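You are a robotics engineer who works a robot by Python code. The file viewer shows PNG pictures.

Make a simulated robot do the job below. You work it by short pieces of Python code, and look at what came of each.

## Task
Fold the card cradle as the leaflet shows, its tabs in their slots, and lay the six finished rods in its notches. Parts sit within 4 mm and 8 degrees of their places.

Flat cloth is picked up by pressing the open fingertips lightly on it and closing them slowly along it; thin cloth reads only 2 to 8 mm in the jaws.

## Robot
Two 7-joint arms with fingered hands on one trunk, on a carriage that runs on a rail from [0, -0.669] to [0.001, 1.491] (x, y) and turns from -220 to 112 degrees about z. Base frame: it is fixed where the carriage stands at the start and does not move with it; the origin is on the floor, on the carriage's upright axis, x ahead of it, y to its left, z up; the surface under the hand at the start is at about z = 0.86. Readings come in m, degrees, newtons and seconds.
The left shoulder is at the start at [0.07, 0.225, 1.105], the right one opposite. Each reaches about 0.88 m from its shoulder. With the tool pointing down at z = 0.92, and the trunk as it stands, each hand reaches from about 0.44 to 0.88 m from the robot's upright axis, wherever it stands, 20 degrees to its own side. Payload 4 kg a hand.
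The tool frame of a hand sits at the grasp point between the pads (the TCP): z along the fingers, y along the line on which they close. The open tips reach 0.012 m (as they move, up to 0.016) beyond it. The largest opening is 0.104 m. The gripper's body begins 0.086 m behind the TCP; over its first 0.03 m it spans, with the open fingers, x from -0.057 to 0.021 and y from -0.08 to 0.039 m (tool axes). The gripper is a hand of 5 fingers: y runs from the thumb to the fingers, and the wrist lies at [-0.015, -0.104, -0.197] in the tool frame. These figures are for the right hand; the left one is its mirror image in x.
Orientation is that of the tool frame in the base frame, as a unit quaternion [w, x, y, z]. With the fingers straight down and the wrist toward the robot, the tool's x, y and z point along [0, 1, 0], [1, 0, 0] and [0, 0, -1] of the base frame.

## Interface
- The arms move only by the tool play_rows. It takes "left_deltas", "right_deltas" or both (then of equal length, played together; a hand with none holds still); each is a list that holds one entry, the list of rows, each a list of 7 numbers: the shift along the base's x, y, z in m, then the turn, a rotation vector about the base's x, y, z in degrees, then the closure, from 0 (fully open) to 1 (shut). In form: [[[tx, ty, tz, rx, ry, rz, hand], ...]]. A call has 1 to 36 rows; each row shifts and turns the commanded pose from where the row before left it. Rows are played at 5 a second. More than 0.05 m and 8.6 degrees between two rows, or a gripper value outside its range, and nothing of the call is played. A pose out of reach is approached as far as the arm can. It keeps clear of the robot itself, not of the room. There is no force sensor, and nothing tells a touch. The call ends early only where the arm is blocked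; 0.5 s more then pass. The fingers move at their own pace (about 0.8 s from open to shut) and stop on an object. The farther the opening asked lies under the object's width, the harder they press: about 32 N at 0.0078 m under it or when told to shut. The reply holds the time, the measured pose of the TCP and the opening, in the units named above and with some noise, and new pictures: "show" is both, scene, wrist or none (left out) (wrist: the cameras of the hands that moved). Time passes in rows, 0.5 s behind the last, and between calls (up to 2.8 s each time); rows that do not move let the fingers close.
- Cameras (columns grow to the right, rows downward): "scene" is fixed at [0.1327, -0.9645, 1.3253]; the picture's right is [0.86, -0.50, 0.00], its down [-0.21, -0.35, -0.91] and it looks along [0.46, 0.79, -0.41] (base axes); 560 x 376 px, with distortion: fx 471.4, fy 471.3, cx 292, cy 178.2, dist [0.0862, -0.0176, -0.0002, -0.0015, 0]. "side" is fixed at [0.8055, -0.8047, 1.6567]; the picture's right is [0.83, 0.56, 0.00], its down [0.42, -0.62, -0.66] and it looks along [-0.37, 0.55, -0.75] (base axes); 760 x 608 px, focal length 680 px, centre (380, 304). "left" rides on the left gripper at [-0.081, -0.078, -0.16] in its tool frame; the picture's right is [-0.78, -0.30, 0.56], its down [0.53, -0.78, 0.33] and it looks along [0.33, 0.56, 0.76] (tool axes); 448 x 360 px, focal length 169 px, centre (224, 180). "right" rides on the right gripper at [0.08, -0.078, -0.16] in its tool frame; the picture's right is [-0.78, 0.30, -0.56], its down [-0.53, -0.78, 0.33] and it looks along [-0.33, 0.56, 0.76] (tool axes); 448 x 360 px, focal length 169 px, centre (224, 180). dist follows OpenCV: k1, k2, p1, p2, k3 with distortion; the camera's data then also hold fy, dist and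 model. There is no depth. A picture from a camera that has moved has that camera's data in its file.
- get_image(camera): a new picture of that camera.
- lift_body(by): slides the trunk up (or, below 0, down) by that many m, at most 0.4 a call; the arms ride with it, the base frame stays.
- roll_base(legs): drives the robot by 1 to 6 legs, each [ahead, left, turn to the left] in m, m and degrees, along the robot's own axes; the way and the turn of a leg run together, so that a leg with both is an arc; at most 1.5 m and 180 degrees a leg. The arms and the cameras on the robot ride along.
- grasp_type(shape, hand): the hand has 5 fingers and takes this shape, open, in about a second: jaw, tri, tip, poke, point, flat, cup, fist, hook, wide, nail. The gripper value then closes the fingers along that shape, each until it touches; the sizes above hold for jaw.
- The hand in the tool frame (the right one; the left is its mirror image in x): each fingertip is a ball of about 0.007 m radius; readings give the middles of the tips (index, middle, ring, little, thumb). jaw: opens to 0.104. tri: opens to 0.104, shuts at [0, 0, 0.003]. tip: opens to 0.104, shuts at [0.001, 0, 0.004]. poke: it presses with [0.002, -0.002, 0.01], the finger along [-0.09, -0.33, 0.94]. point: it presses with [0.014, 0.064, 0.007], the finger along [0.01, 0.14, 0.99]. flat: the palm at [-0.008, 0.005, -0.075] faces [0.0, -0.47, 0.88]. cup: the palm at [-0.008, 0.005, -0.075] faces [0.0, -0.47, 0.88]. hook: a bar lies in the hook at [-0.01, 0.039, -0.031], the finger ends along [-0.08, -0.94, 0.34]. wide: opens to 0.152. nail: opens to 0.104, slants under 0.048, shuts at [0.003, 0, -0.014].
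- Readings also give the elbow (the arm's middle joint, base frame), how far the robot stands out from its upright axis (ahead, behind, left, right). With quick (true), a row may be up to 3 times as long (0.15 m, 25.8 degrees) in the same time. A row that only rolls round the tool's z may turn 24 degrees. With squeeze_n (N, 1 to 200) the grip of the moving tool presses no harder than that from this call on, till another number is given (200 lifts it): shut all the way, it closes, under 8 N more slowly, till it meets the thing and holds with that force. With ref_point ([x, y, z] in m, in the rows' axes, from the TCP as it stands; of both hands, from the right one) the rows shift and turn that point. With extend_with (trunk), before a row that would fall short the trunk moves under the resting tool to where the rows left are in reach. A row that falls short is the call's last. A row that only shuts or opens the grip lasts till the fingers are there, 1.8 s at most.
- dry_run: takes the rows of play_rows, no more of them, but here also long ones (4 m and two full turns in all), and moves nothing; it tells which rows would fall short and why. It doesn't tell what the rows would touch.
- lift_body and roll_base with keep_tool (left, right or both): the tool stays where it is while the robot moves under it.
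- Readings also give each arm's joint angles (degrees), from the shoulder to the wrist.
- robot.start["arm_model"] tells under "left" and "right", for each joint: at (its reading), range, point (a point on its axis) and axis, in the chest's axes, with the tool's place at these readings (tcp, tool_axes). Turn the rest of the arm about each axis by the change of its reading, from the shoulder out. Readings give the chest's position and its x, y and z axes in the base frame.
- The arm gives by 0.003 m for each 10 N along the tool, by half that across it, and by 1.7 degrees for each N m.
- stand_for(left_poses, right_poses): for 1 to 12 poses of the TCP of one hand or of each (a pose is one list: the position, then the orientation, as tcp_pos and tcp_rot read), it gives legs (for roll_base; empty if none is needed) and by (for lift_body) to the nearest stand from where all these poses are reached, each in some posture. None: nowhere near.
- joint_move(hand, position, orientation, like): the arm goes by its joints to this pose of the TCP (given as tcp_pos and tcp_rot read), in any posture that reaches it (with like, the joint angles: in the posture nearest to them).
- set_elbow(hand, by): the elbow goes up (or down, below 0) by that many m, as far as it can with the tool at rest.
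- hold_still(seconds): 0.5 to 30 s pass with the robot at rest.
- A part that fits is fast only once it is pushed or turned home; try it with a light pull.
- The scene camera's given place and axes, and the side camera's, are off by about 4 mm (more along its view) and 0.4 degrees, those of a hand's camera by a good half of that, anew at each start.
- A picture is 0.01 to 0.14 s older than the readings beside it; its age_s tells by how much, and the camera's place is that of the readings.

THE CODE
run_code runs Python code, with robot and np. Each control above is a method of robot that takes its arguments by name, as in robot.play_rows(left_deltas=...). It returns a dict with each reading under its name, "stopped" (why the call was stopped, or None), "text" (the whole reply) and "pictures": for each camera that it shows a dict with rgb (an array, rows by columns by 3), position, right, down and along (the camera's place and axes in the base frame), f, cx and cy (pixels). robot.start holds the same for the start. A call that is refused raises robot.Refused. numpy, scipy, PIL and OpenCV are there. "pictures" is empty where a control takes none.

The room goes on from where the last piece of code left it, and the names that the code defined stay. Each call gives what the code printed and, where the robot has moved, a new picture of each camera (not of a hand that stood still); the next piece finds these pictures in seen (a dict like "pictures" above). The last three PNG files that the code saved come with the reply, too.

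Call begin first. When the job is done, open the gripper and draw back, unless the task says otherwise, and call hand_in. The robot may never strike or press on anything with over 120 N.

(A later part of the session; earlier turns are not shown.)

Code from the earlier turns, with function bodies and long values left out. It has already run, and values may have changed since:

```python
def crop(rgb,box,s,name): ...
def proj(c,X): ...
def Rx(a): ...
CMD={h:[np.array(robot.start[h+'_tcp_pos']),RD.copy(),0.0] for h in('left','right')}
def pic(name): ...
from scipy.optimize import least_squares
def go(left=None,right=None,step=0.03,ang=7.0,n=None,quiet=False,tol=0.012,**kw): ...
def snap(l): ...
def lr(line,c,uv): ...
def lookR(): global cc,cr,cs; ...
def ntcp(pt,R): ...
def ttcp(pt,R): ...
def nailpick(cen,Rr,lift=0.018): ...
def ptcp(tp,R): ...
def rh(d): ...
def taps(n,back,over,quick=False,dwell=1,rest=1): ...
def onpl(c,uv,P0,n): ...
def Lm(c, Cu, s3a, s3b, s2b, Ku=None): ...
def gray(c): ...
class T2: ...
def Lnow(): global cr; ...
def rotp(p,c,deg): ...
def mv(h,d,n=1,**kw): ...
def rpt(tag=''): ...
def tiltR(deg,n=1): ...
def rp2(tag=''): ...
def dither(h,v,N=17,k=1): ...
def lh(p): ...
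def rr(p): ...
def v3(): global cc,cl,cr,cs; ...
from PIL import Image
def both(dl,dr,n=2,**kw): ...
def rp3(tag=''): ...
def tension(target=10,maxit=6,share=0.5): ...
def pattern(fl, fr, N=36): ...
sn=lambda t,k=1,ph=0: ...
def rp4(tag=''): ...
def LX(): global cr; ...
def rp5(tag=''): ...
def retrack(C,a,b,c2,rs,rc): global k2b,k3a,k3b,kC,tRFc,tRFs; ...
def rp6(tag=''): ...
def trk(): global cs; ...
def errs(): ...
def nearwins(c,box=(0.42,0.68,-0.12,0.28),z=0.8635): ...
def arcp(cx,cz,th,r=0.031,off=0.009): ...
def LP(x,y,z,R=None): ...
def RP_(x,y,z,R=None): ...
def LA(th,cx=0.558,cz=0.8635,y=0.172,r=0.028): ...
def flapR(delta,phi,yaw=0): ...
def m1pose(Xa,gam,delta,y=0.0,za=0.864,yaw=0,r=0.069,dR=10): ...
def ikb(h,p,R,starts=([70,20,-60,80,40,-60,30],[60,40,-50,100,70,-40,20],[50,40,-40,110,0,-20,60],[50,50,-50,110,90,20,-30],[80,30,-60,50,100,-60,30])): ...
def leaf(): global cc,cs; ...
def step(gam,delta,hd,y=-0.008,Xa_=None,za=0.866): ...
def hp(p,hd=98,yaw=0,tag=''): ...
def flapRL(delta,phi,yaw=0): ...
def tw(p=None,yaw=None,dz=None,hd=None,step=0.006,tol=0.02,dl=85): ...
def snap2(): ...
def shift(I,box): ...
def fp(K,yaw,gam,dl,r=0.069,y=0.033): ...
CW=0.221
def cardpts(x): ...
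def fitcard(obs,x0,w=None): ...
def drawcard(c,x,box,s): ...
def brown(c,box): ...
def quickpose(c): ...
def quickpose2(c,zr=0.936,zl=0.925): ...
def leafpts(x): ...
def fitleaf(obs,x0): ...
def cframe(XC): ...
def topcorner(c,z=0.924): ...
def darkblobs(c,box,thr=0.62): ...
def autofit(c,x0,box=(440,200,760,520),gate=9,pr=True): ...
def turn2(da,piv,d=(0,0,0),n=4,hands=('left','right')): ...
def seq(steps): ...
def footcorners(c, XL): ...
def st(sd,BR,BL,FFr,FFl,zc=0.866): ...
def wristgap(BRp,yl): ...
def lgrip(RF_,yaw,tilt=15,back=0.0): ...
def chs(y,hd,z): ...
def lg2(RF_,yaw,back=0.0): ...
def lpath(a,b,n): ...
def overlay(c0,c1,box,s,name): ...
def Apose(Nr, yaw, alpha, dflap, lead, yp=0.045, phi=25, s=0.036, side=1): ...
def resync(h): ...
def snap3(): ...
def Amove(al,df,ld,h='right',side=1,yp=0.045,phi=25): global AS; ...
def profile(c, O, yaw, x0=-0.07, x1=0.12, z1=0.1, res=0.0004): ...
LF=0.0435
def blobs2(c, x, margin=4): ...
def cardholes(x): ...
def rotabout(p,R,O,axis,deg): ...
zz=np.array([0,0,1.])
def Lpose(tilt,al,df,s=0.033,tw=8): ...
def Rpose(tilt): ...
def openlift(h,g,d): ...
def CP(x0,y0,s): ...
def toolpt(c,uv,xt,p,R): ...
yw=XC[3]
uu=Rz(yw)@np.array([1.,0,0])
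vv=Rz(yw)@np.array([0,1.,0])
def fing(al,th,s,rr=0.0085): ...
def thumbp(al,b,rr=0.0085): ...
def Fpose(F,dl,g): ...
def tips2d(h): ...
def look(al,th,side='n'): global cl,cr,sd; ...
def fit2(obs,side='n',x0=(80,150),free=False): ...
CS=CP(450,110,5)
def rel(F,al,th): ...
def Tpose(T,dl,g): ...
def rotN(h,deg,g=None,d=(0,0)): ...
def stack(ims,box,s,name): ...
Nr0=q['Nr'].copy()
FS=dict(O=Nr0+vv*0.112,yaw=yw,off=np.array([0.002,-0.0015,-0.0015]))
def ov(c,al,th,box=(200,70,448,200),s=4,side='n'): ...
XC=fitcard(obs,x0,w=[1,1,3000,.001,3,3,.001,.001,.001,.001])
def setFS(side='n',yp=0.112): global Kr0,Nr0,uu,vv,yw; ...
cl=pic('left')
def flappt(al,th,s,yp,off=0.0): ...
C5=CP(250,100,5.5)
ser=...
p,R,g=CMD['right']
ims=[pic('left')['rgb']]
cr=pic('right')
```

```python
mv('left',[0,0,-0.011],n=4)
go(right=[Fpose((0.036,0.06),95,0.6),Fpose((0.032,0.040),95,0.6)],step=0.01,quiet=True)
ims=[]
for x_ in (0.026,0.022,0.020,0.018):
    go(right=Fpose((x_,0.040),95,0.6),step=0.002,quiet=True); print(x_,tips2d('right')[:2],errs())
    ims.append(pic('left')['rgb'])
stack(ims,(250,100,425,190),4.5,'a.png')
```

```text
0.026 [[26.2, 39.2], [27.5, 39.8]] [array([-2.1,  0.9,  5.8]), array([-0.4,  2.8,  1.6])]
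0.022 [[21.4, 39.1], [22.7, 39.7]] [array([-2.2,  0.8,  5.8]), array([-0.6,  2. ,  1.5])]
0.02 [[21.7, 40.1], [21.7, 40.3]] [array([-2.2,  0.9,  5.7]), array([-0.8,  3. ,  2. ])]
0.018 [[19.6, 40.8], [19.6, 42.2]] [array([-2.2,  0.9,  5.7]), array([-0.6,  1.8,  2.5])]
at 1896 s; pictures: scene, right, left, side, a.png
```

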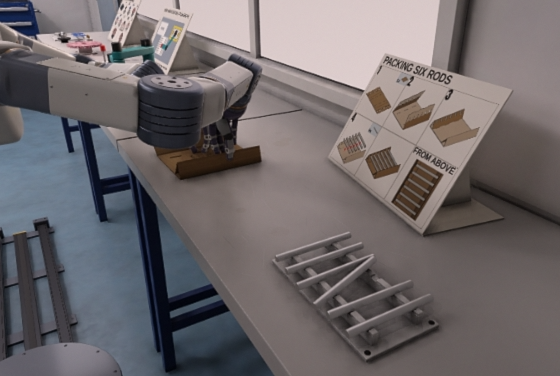

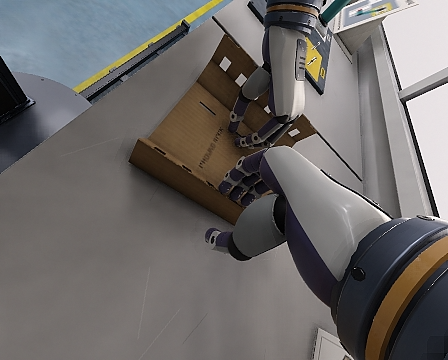

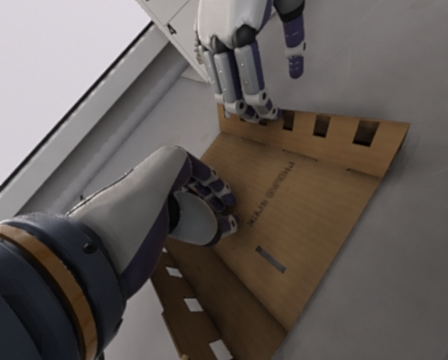

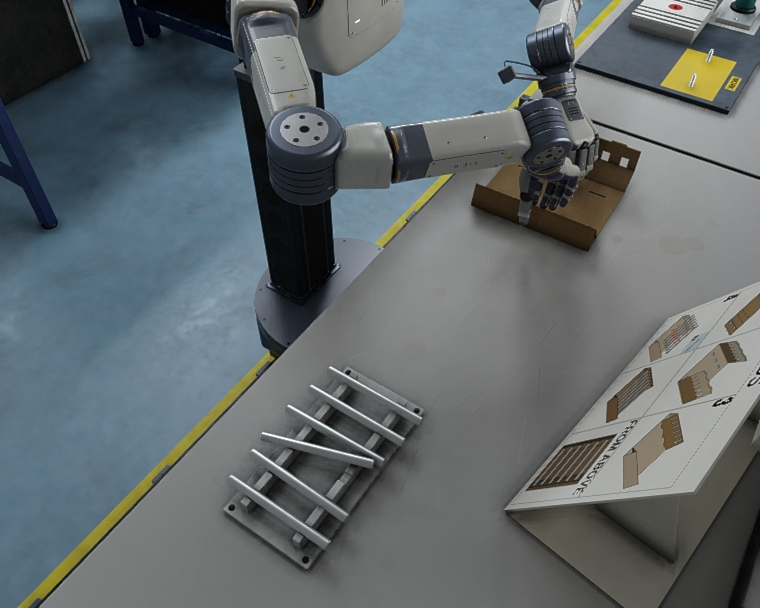

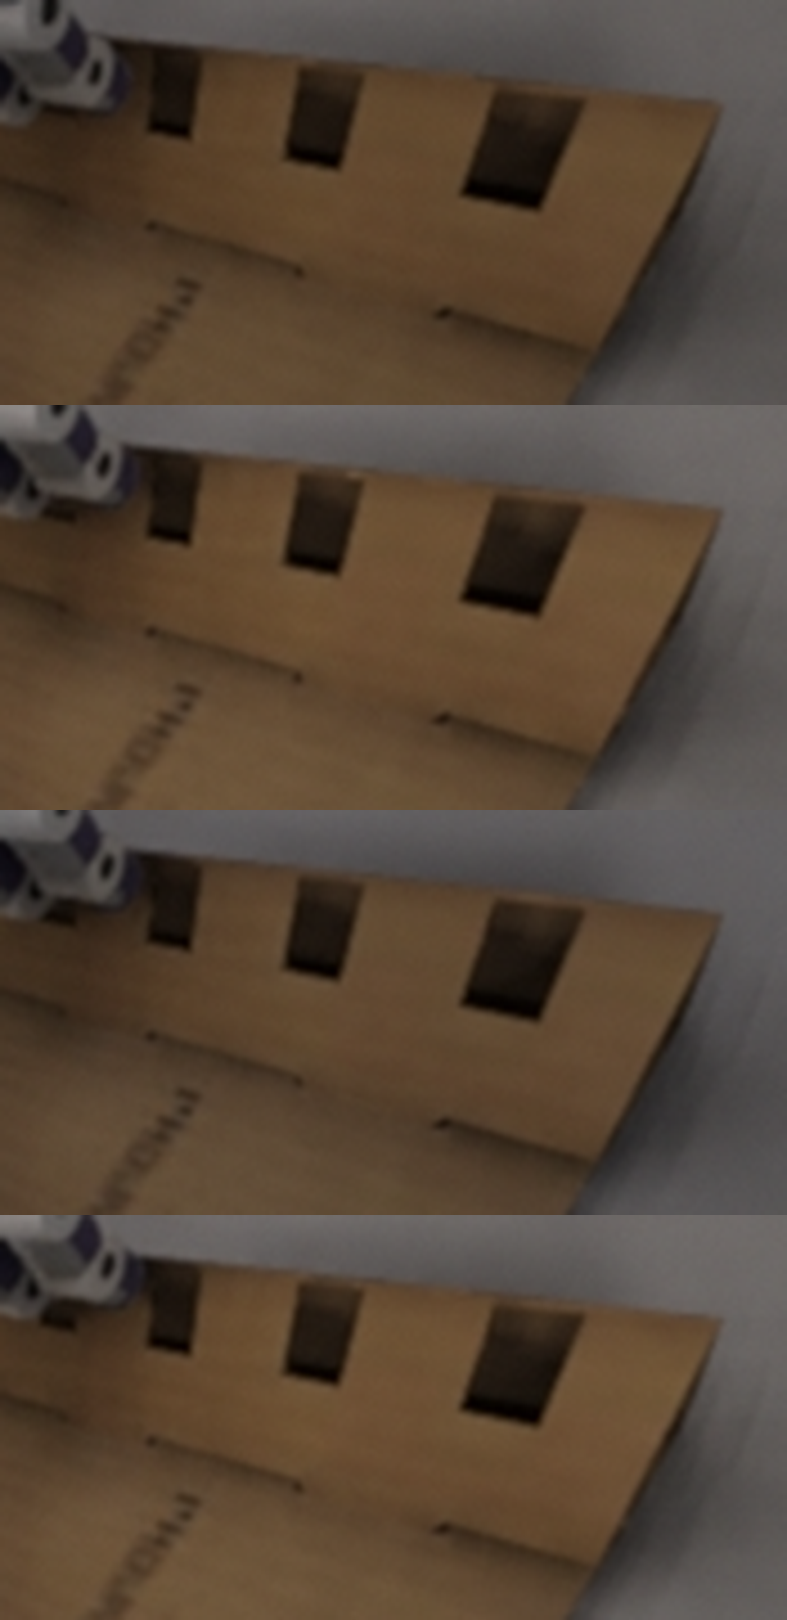

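```python
ims=[ims[0]]
for x_,z_ in ((0.016,0.039),(0.014,0.039)):
    go(right=Fpose((x_,z_),95,0.6),step=0.002,quiet=True); print(x_,tips2d('right')[:2],errs())
    ims.append(pic('left')['rgb'])
go(right=[Fpose((0.028,0.042),95,0.6),Fpose((0.03,0.07),95,0.6)],step=0.006,quiet=True)
robot.hold_still(seconds=8); ims.append(pic('left')['rgb'])
stack(ims,(250,100,425,190),4.5,'a.png')
```

```text
0.016 [[19.8, 39.5], [19.9, 40.3]] [array([-1.8, -0.5,  4.6]), array([-2.8,  4.2,  2.5])]
0.014 [[17.9, 41.3], [18.8, 41.9]] [array([-2.1, -0.7,  4.8]), array([-2. ,  4.6,  4.1])]
at 1908 s; pictures: scene, right, side, a.png
```

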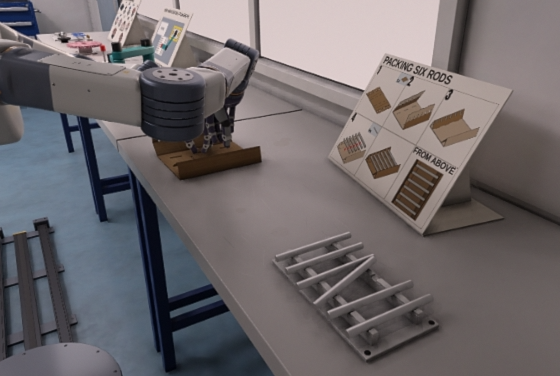

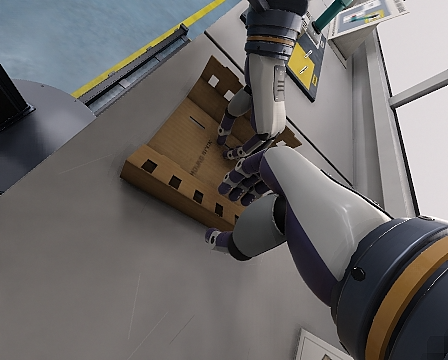

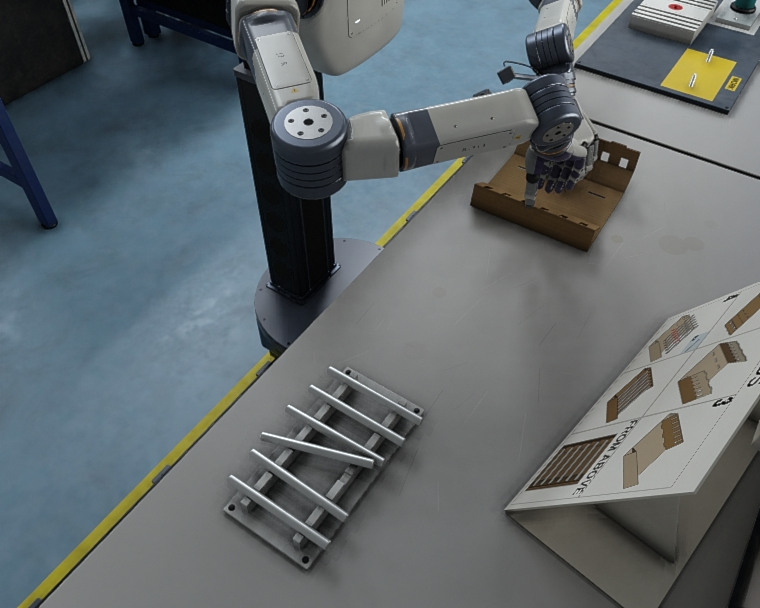

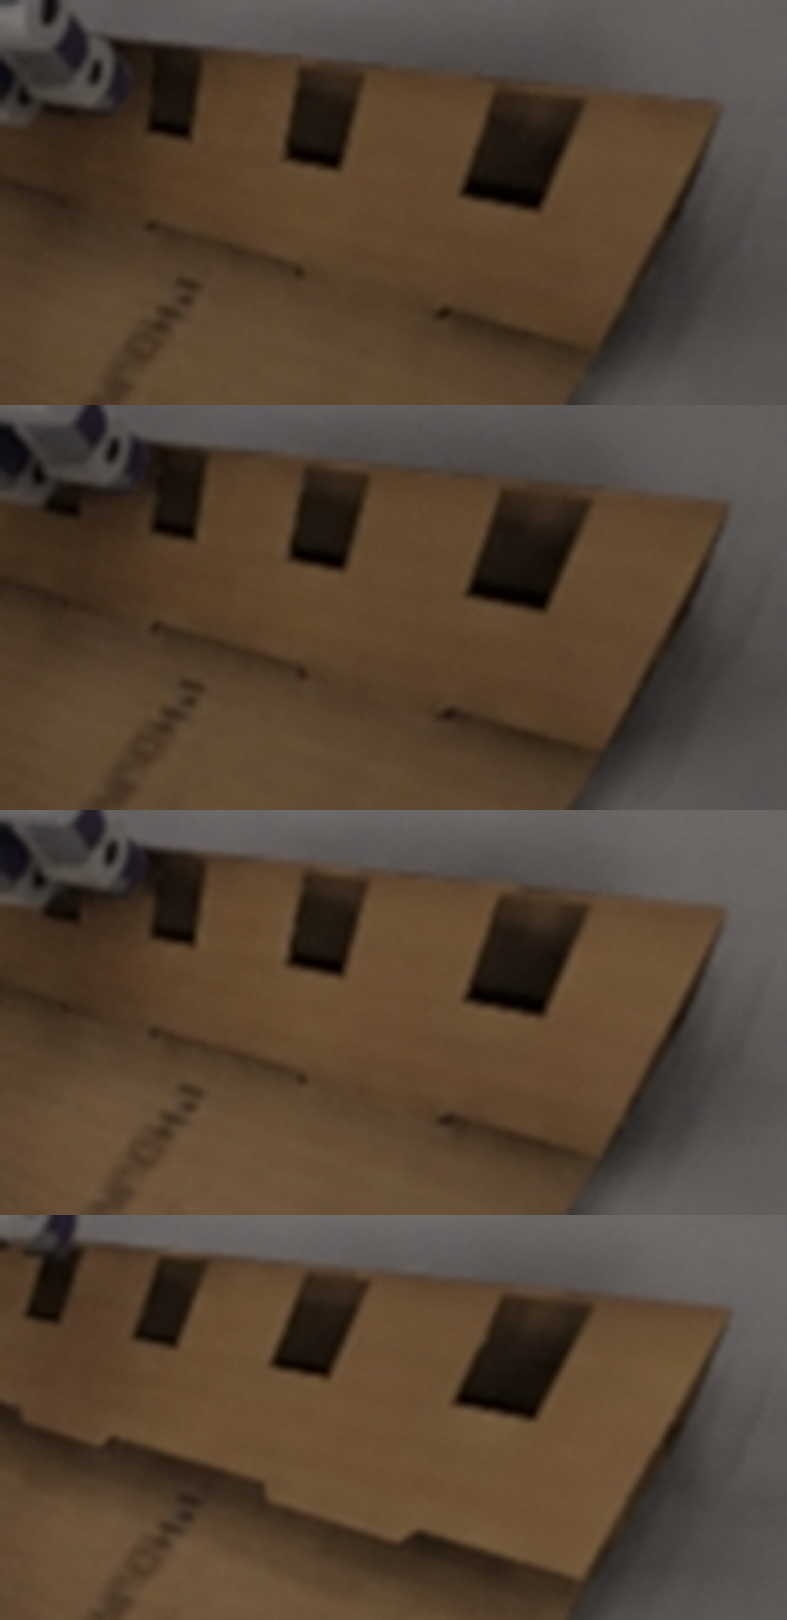

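```python
mv('left',[0,0,-0.0015],n=1)
go(right=[Fpose((0.05,0.055),100,0.68),Fpose((0.053,0.044),100,0.68)],step=0.008,quiet=True,tol=0.02)
c0=pic('left')
go(right=[Fpose(fing(*k),100,0.68) for k in [(106,200,0.039),(108,212,0.037),(108,224,0.035),(104,230,0.034),(101,236,0.033)]],step=0.004,quiet=True,tol=0.02)
print(tips2d('right'),errs()); c1=pic('left')
F1=fing(101,236,0.033)+[-0.003,-0.001]
go(right=[Fpose(F1,100,0.68)],step=0.002,quiet=True,tol=0.02)
print(tips2d('right'),errs()); c2=pic('left')
stack([c0['rgb'],c1['rgb'],c2['rgb']],(250,100,430,190),5.5,'a.png')
```

```text
[[36.0, 19.7], [35.4, 18.5], [36.5, 22.9], [40.7, 34.1], [-12.7, 29.6]] [array([-2.2, -0.8,  6.2]), array([-0.7,  3.1,  2.3])]
[[33.2, 19.4], [32.5, 18.4], [33.6, 22.6], [37.7, 33.8], [-15.6, 29.3]] [array([-2.2, -0.7,  6.2]), array([-1.6,  3.2,  3. ])]
at 1913 s; pictures: scene, right, side, a.png
```

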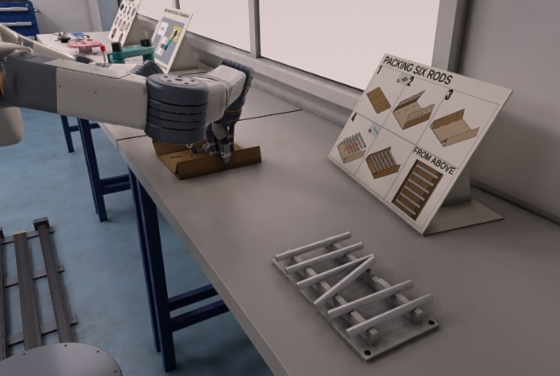

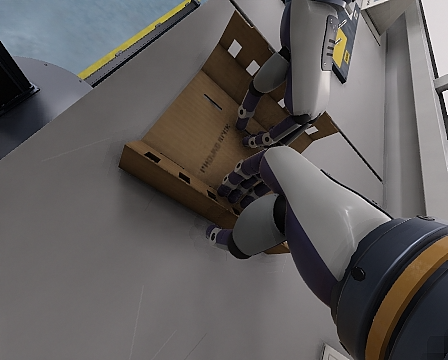

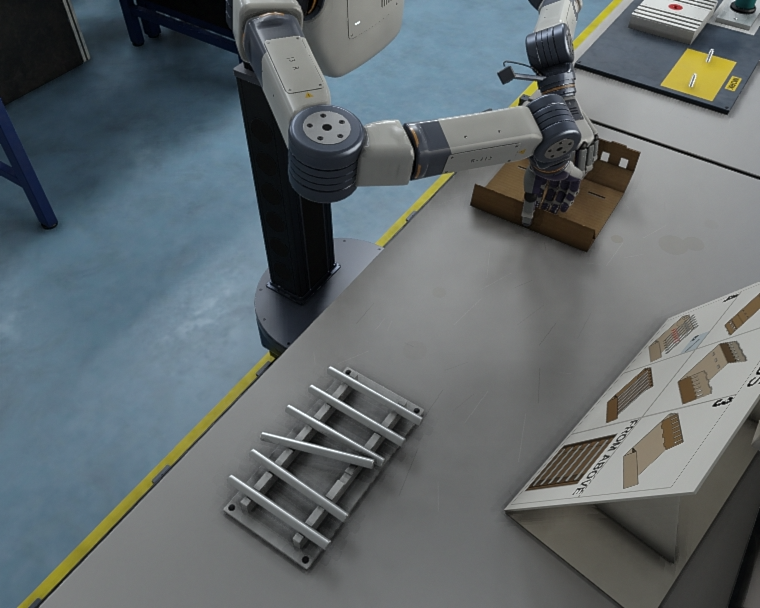

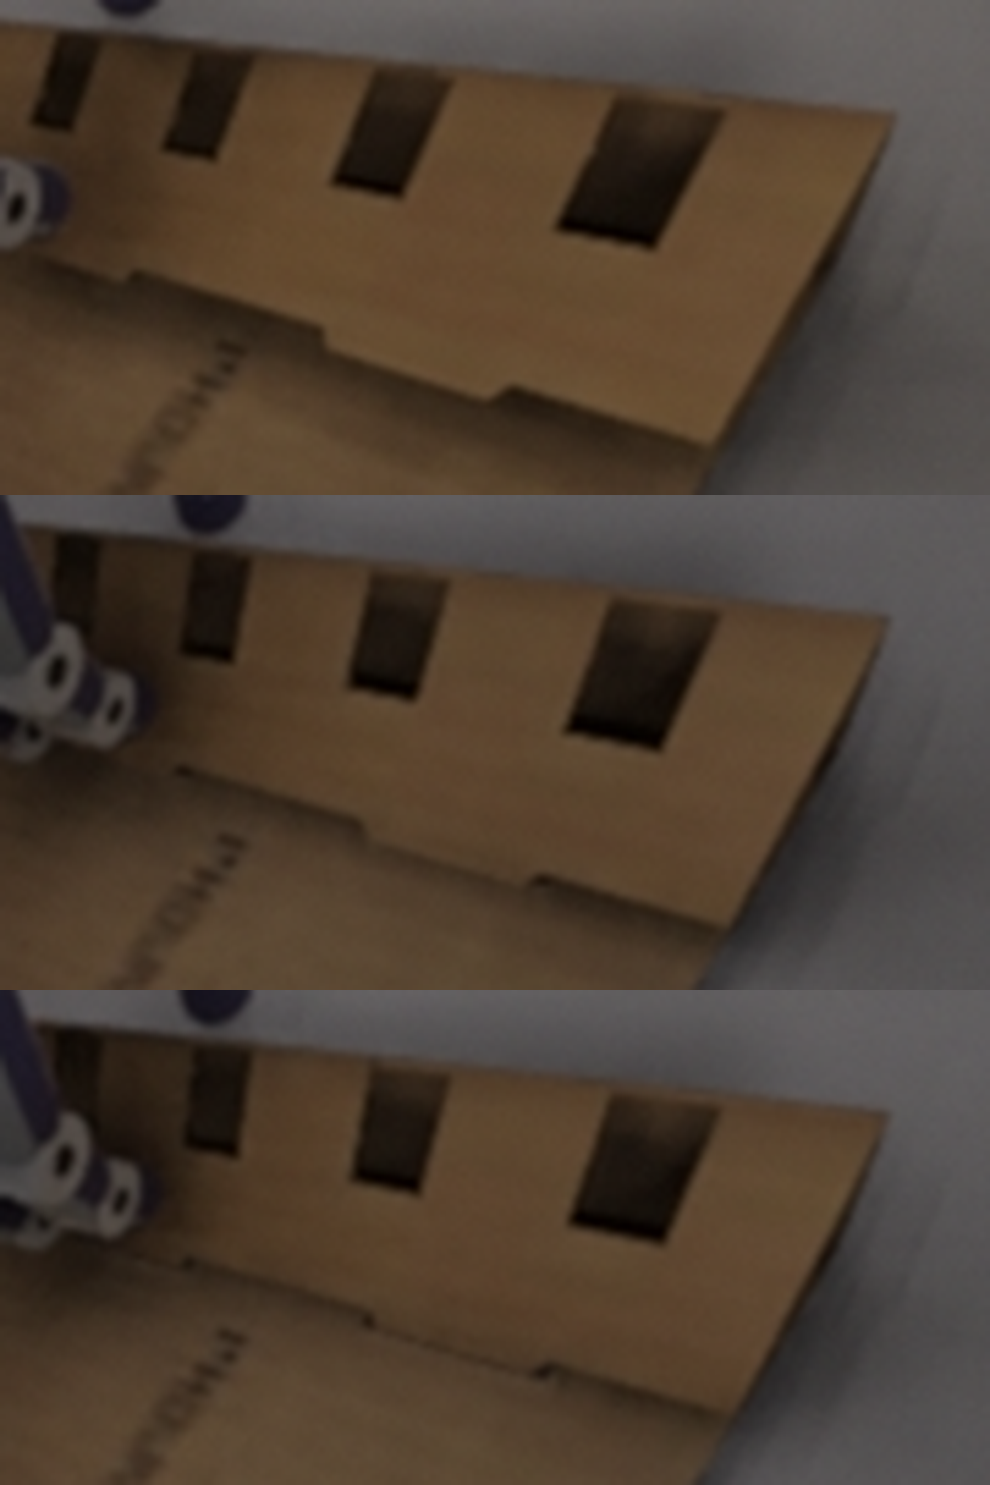

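```python
F1=F1+[-0.0018,-0.0005]
go(right=[Fpose(F1,100,0.68)],step=0.002,quiet=True,tol=0.02); ims=[pic('left')['rgb']]
F1=F1+[-0.001,0]
go(right=[Fpose(F1,105,0.72),Fpose(F1,110,0.76),Fpose(F1,110,0.76)],step=0.05,quiet=True,tol=0.02)
print(tips2d('right'),errs()); ims.append(pic('left')['rgb'])
rotN('right',0,g=0.86,d=(0,-0.003)); rotN('right',0,d=(0.001,-0.003)); ims.append(pic('left')['rgb'])
rotN('right',0,d=(0.001,-0.003)); ims.append(pic('left')['rgb'])
stack(ims,(250,110,430,190),5,'a.png')
cr=pic('right'); crop(cr['rgb'],(110,130,230,230),9,'b.png')
```

```text
[[32.5, 18.0], [34.2, 17.3], [31.6, 20.9], [36.7, 31.9], [-5.5, 32.4]] [array([-2.3, -0.7,  6.7]), array([-0.7,  3.3,  2.4])]
[[33.1, 17.3], [33.9, 17.4], [32.3, 20.3], [37.3, 31.3], [-4.8, 31.7]] [array([-2.3, -0.8,  6.3]), array([-1.4,  3.9,  4.7])] 0.0315
[[34.1, 16.0], [33.6, 16.7], [33.3, 19.1], [38.3, 30.1], [-3.8, 30.4]] [array([-2.3, -0.8,  5.9]), array([-1.2,  3.9,  6.4])] 0.0315
[[36.7, 11.6], [36.1, 12.3], [35.8, 14.7], [40.8, 25.6], [-1.4, 25.6]] [array([-2.3, -0.8,  6.3]), array([-2. ,  5.4,  5. ])] 0.0317
at 1918 s; pictures: scene, right, side, a.png, b.png
```

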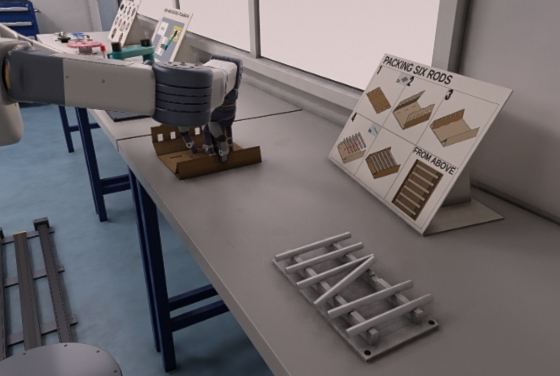

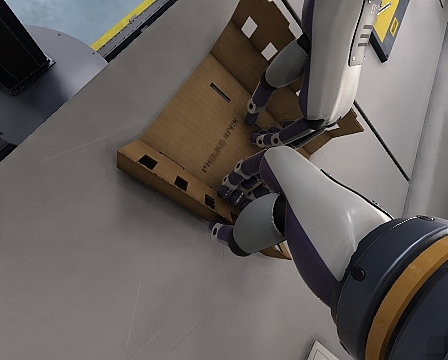

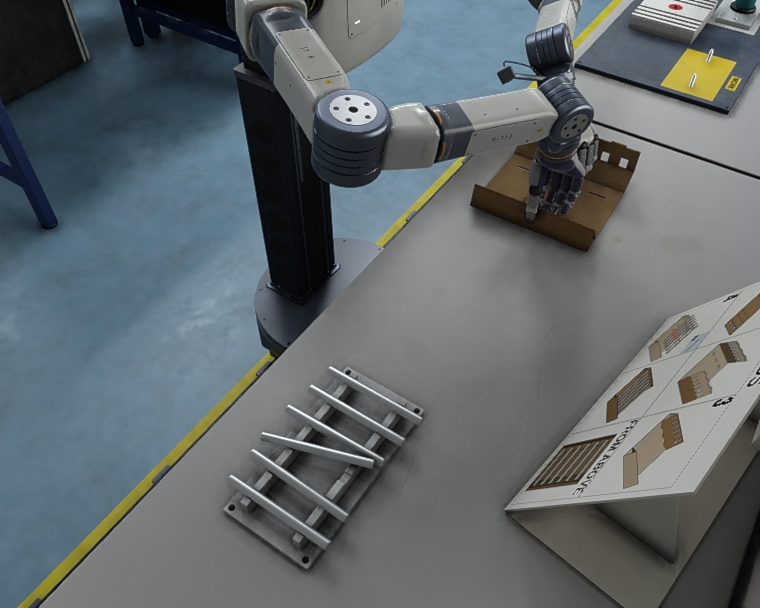

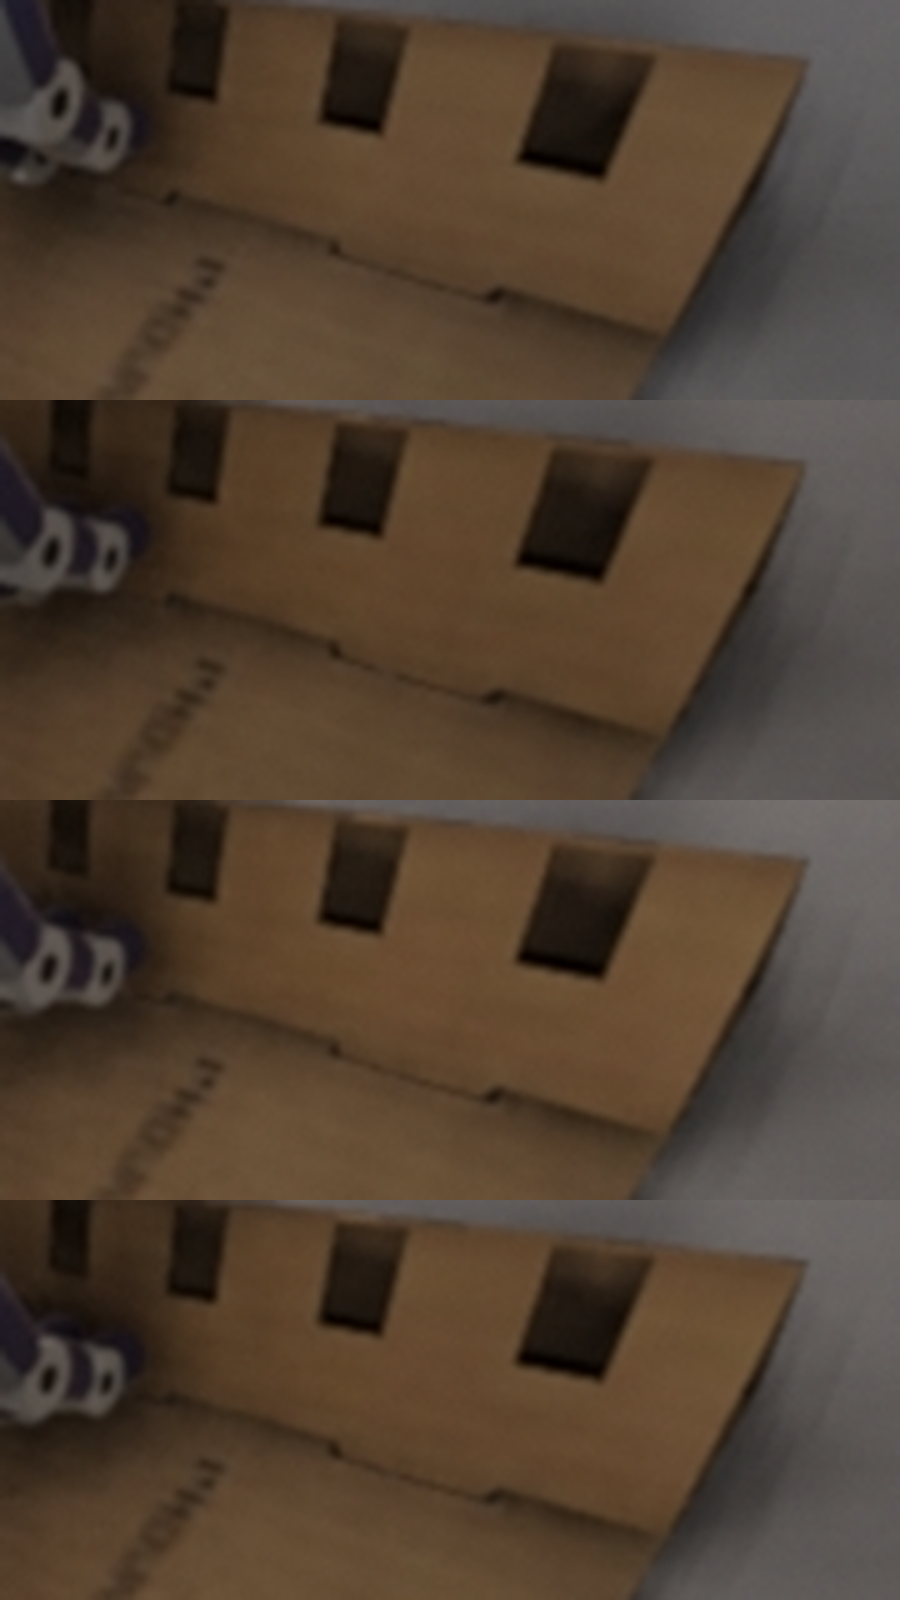

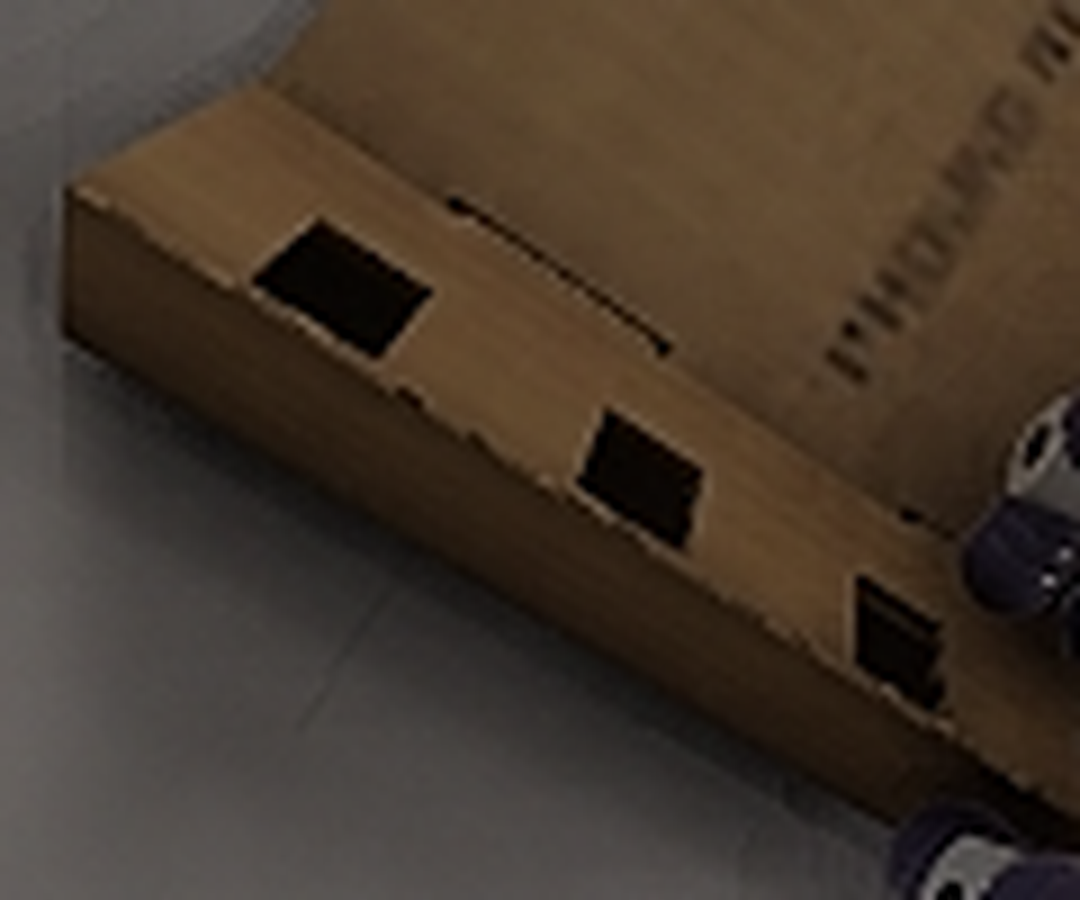

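```python
rotN('right',0,d=(0.003,0.004))
p,R,g=CMD['right']
go(right=[(p,R,0.62),(p,R,0.62),(p+uu*0.002+zz*0.008,R,0.62),(p+uu*0.003+zz*0.02,R,0.62),(p+uu*0.0+zz*0.04,flapR(100,0,yw)[0],0.62)],quiet=True,tol=0.02)
ims=[pic('left')['rgb']]
for t in (2,2,4,10):
    robot.hold_still(seconds=t); ims.append(pic('left')['rgb'])
stack(ims,(250,110,430,190),4,'a.png')
```

```text
[[36.8, 11.9], [37.7, 12.2], [36.0, 14.9], [41.0, 25.9], [-1.2, 26.2]] [array([-2. , -1. ,  6.4]), array([-1.9,  2.6,  1.4])] 0.0314
at 1939 s; pictures: scene, right, side, a.png
```

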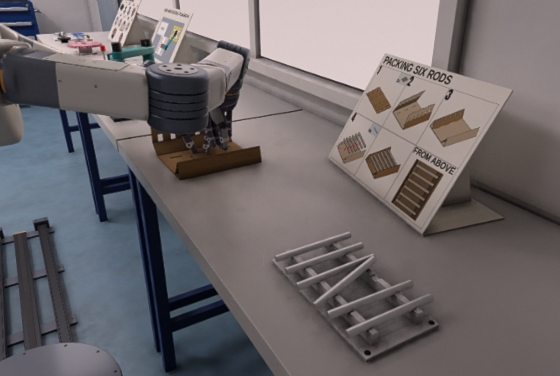

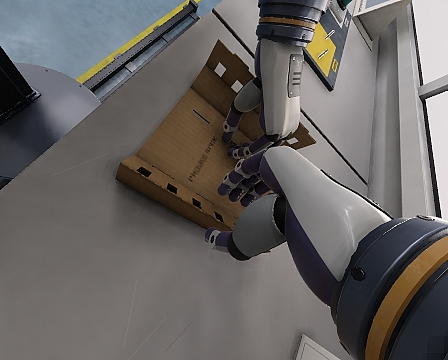

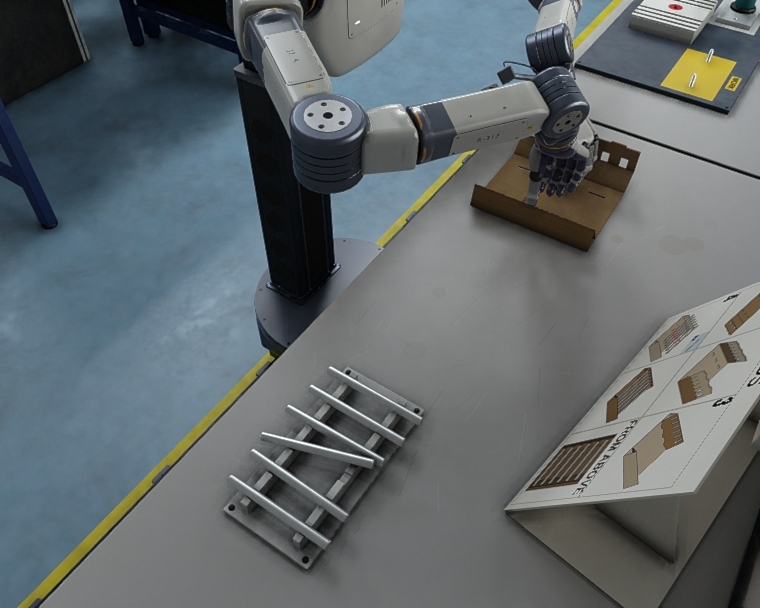

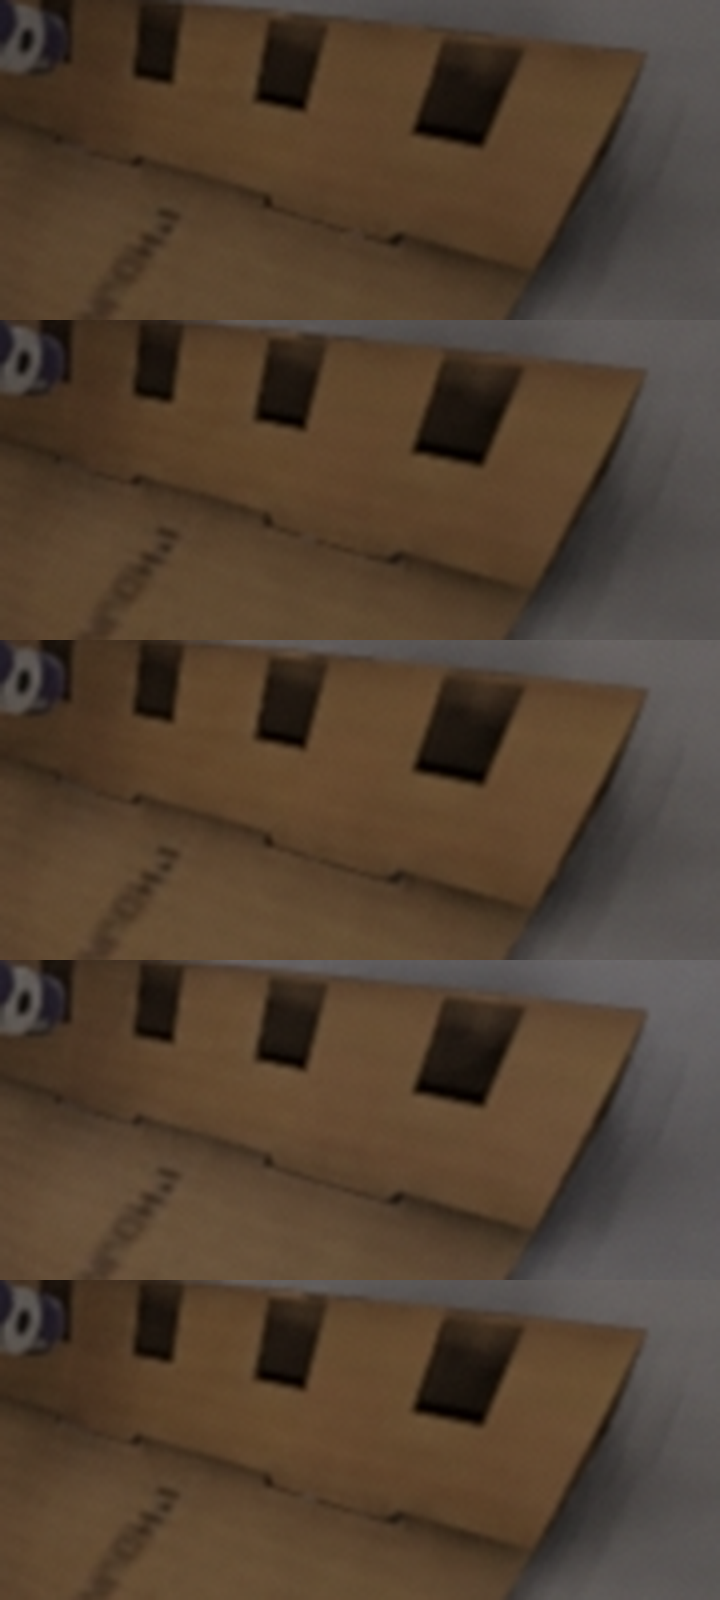

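```python
XC[6]=104.5;XC[7]=131
setFS('f'); FS['off']=np.array([0.002,0,0.001])
pl,Rl,_=Fpose(fing(41,92,0.028)+[-0.02,0.004],52,0.68)
pa2=Nr0+uu*0.062+vv*0.116+zz*0.0115; Ra2=Rx(10)@flapR(88,0,55+yw-90)[0]
go(left=[(CMD['left'][0]+[0,0,0.03],CMD['left'][1],0.9),(CMD['left'][0]+[0,0.005,0.10],CMD['left'][1],0.9),(CMD['left'][0]+[0,0.07,0.12],flapR(75,0,-70)[0],0.68),(pl+[0,0.01,0.06],Rl,0.68),(pl,Rl,0.68)])
go(right=[(CMD['right'][0]+[0,0.01,0.02],CMD['right'][1],0.9),(pa2+[0,0,0.07],Ra2,0.9),(pa2+[0,0.004,0.02],Ra2,0.9)])
cl,cr,sd=[pic(n) for n in ('left','right','side')]
Image.fromarray(drawcard(sd,XC,(450,110,660,270),5)).save('b.png')
Image.fromarray(drawcard(cr,XC,(70,30,330,360),3.3)).save('c.png')
```

```text
left p [0.5184 0.3254 0.9105] err mm [-3.1 -1.4 -1.7] rot err [ 0.2 -0.   0.2] w 0.0331 q [40.5, 48.8, -47.2, 87.3, 132.9, -62.4, -82.0] elb [0.2303, 0.6567, 1.0128]
t 1942.8 stopped None chest [-0.0005, 0.1847, 1.1833]
right p [0.5222 0.1341 0.8967] err mm [-0.8  2.6  2.4] rot err [-0.2 -0.1  0.1] w 0.011 q [70.6, 46.3, -85.3, 107.7, 75.2, -37.6, 6.0] elb [0.3097, -0.2711, 1.1003]
t 1945.1 stopped None chest [-0.0007, 0.1848, 1.1831]
at 1945 s; pictures: scene, right, left, side, b.png, c.png
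```

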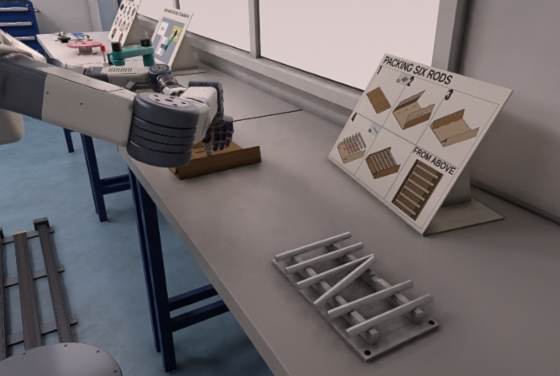

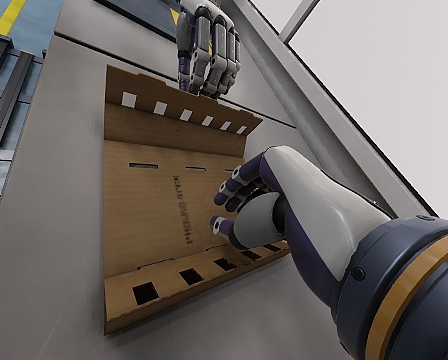

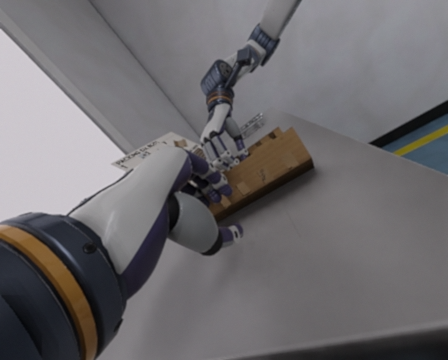

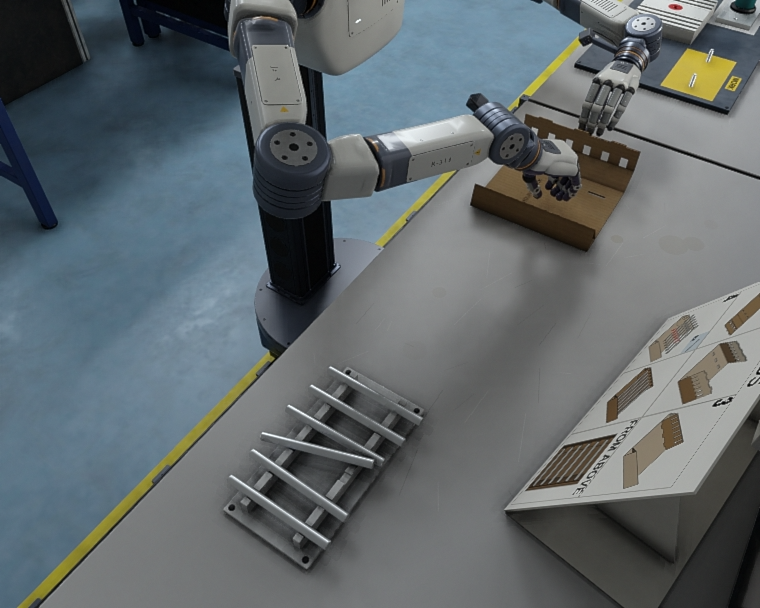

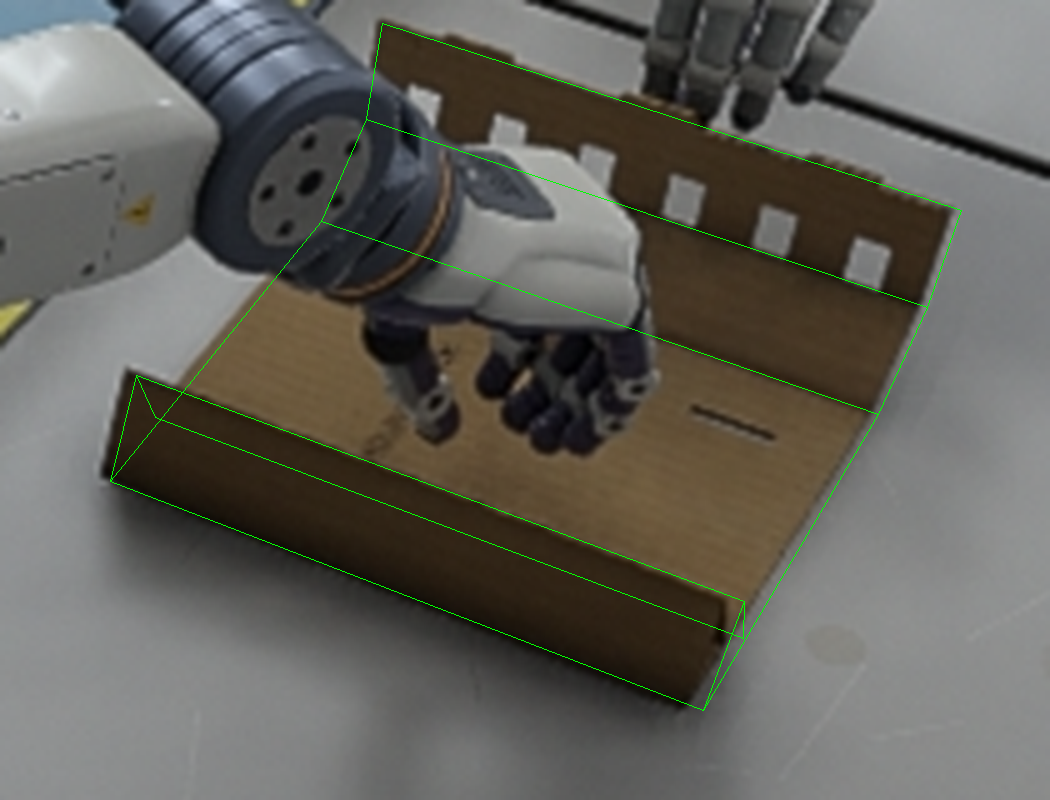

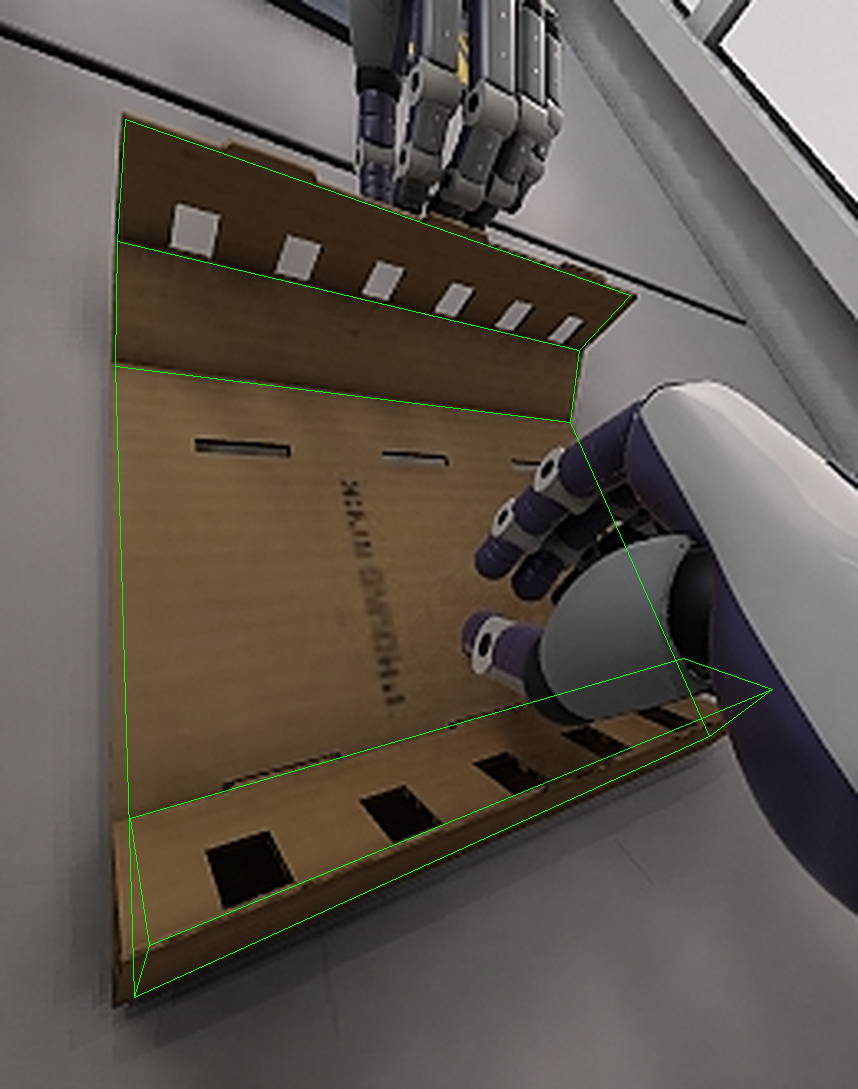

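```python
CR2=CP(70,30,3.3)
obs=[(sd,k,CS(*uv)) for k,uv in dict(Nr=(690,708),NWr=(724,602),Nl=(103,472),NWl=(128,367),Kr=(872,408),FWr=(918,304),FFr=(952,208),FFl=(382,21)).items()]
obs+=[(cr,k,CR2(*uv)) for k,uv in dict(FFl=(123,115),Kl=(112,364),FFr=(636,296),FWr=(581,350),Kr=(571,422),NFl=(114,824),NWl=(122,960),Nl=(115,1003)).items()]
x0=np.array(XC); x0[2]=0.8628;x0[4]=0;x0[5]=0
XC=fitcard(obs,x0,w=[1,1,3000,.001,3,3,.001,.05,.001,.001])
setFS('f')
pa2=Nr0+uu*0.062+vv*0.114+zz*0.0115+np.array([0.001,-0.002,-0.002]); Ra2=Rx(10)@flapR(88,0,55+yw-90)[0]
go(right=(pa2+[0,0,0.005],Ra2,0.9),step=0.006,quiet=True); print(errs(),tips2d('right'))
for d in (0.003,0.003,0.003):
    mv('right',[0,0,-d],n=2); print(errs(),tips2d('right'))
```

```text
x [0.6333 0.2485 0.863 ] [ 91.4   0.1   0.1 102.2 132.6  45.3  47.4] res [ 0.1 -0.1  1.1 -0.2 -0.3  0.6 -0.5  0.7  0.1  1.5  0.8  0.6  0.6  0.4
 -0.7 -0.3 -0.5 -0.2 -0.6 -0.2 -0.4  0.4  0.4  0.5 -0.6  0.5 -0.3 -0.
  0.7 -0.  -0.7 -0.5]
[array([-3.1, -1.5, -1.5]), array([-1. ,  1.6,  1.8])] [[105.2, 15.2], [114.7, 13.5], [124.6, 15.8], [134.2, 26.7], [129.6, 11.2]]
[array([-3.2, -1.5, -1.4]), array([-0.4,  0.9,  3.3])] [[105.9, 13.7], [115.4, 12.0], [125.4, 14.3], [134.9, 25.2], [130.3, 9.7]]
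[array([-3.6, -1.5, -1.3]), array([-0.6,  2.6,  5.9])] [[104.2, 13.3], [113.7, 11.6], [123.6, 13.9], [133.2, 24.8], [126.4, 9.5]]
[array([-4.1, -0.6, -1. ]), array([-0.3,  2.6,  8.4])] [[104.2, 12.8], [113.7, 11.2], [123.8, 13.5], [133.4, 24.3], [126.7, 9.2]]
at 1950 s; pictures: scene, right, side
```

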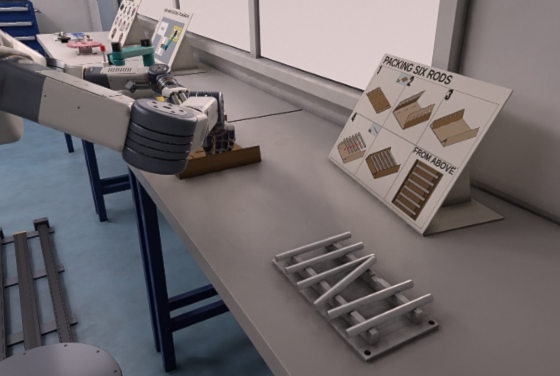

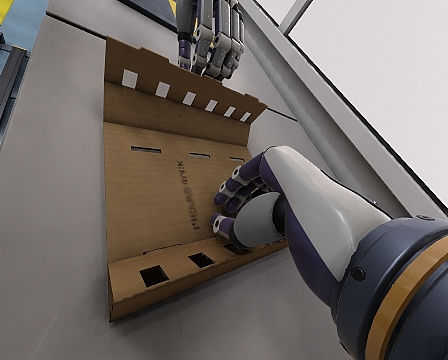

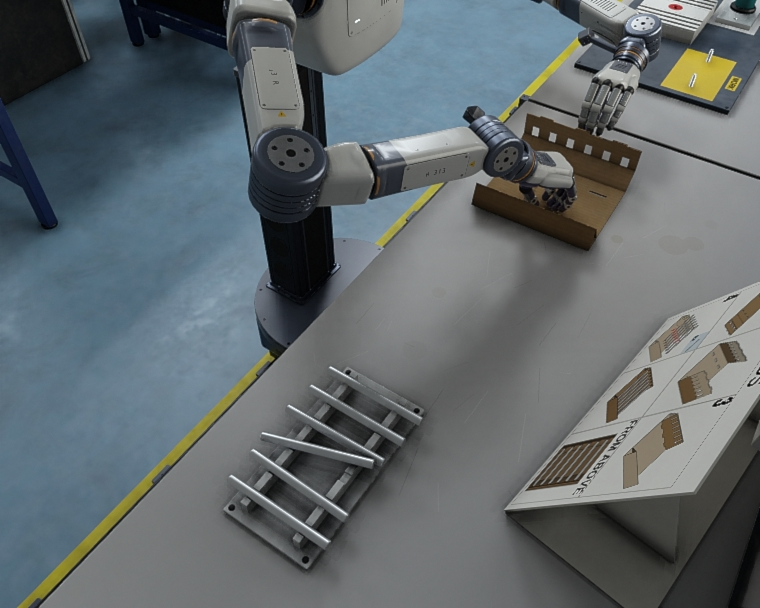

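```python
FS['off']=np.array([0.003,0.001,0.0015])
F0=fing(45,93,0.027); print(F0)
go(left=[Fpose(F0+[-0.006,0],52,0.68),Fpose((-0.02,0.060),53,0.68),Fpose((-0.005,0.061),54,0.68),Fpose((0.005,0.060),55,0.68)],step=0.005,quiet=True)
print(tips2d('left'),errs())
def lookf(al,th):
    global cl,cr,sd
    cl,cr,sd=[pic(n) for n in ('left','right','side')]
    x=np.array(XC); x[8]=al;x[9]=th-al
    Image.fromarray(drawcard(sd,x,(490,100,660,230),6)).save('b.png')
    Image.fromarray(drawcard(cr,x,(80,20,290,180),5)).save('c.png')
lookf(57,150)
```

```text
[-0.03677377  0.05710634]
[[3.0, 61.5], [4.0, 62.2], [2.3, 64.8], [-3.7, 76.9], [-36.1, 34.6]] [array([-3.7,  0.4,  0.6]), array([-1.8,  4.1,  9.9])]
at 1953 s; pictures: scene, left, side, b.png, c.png
```

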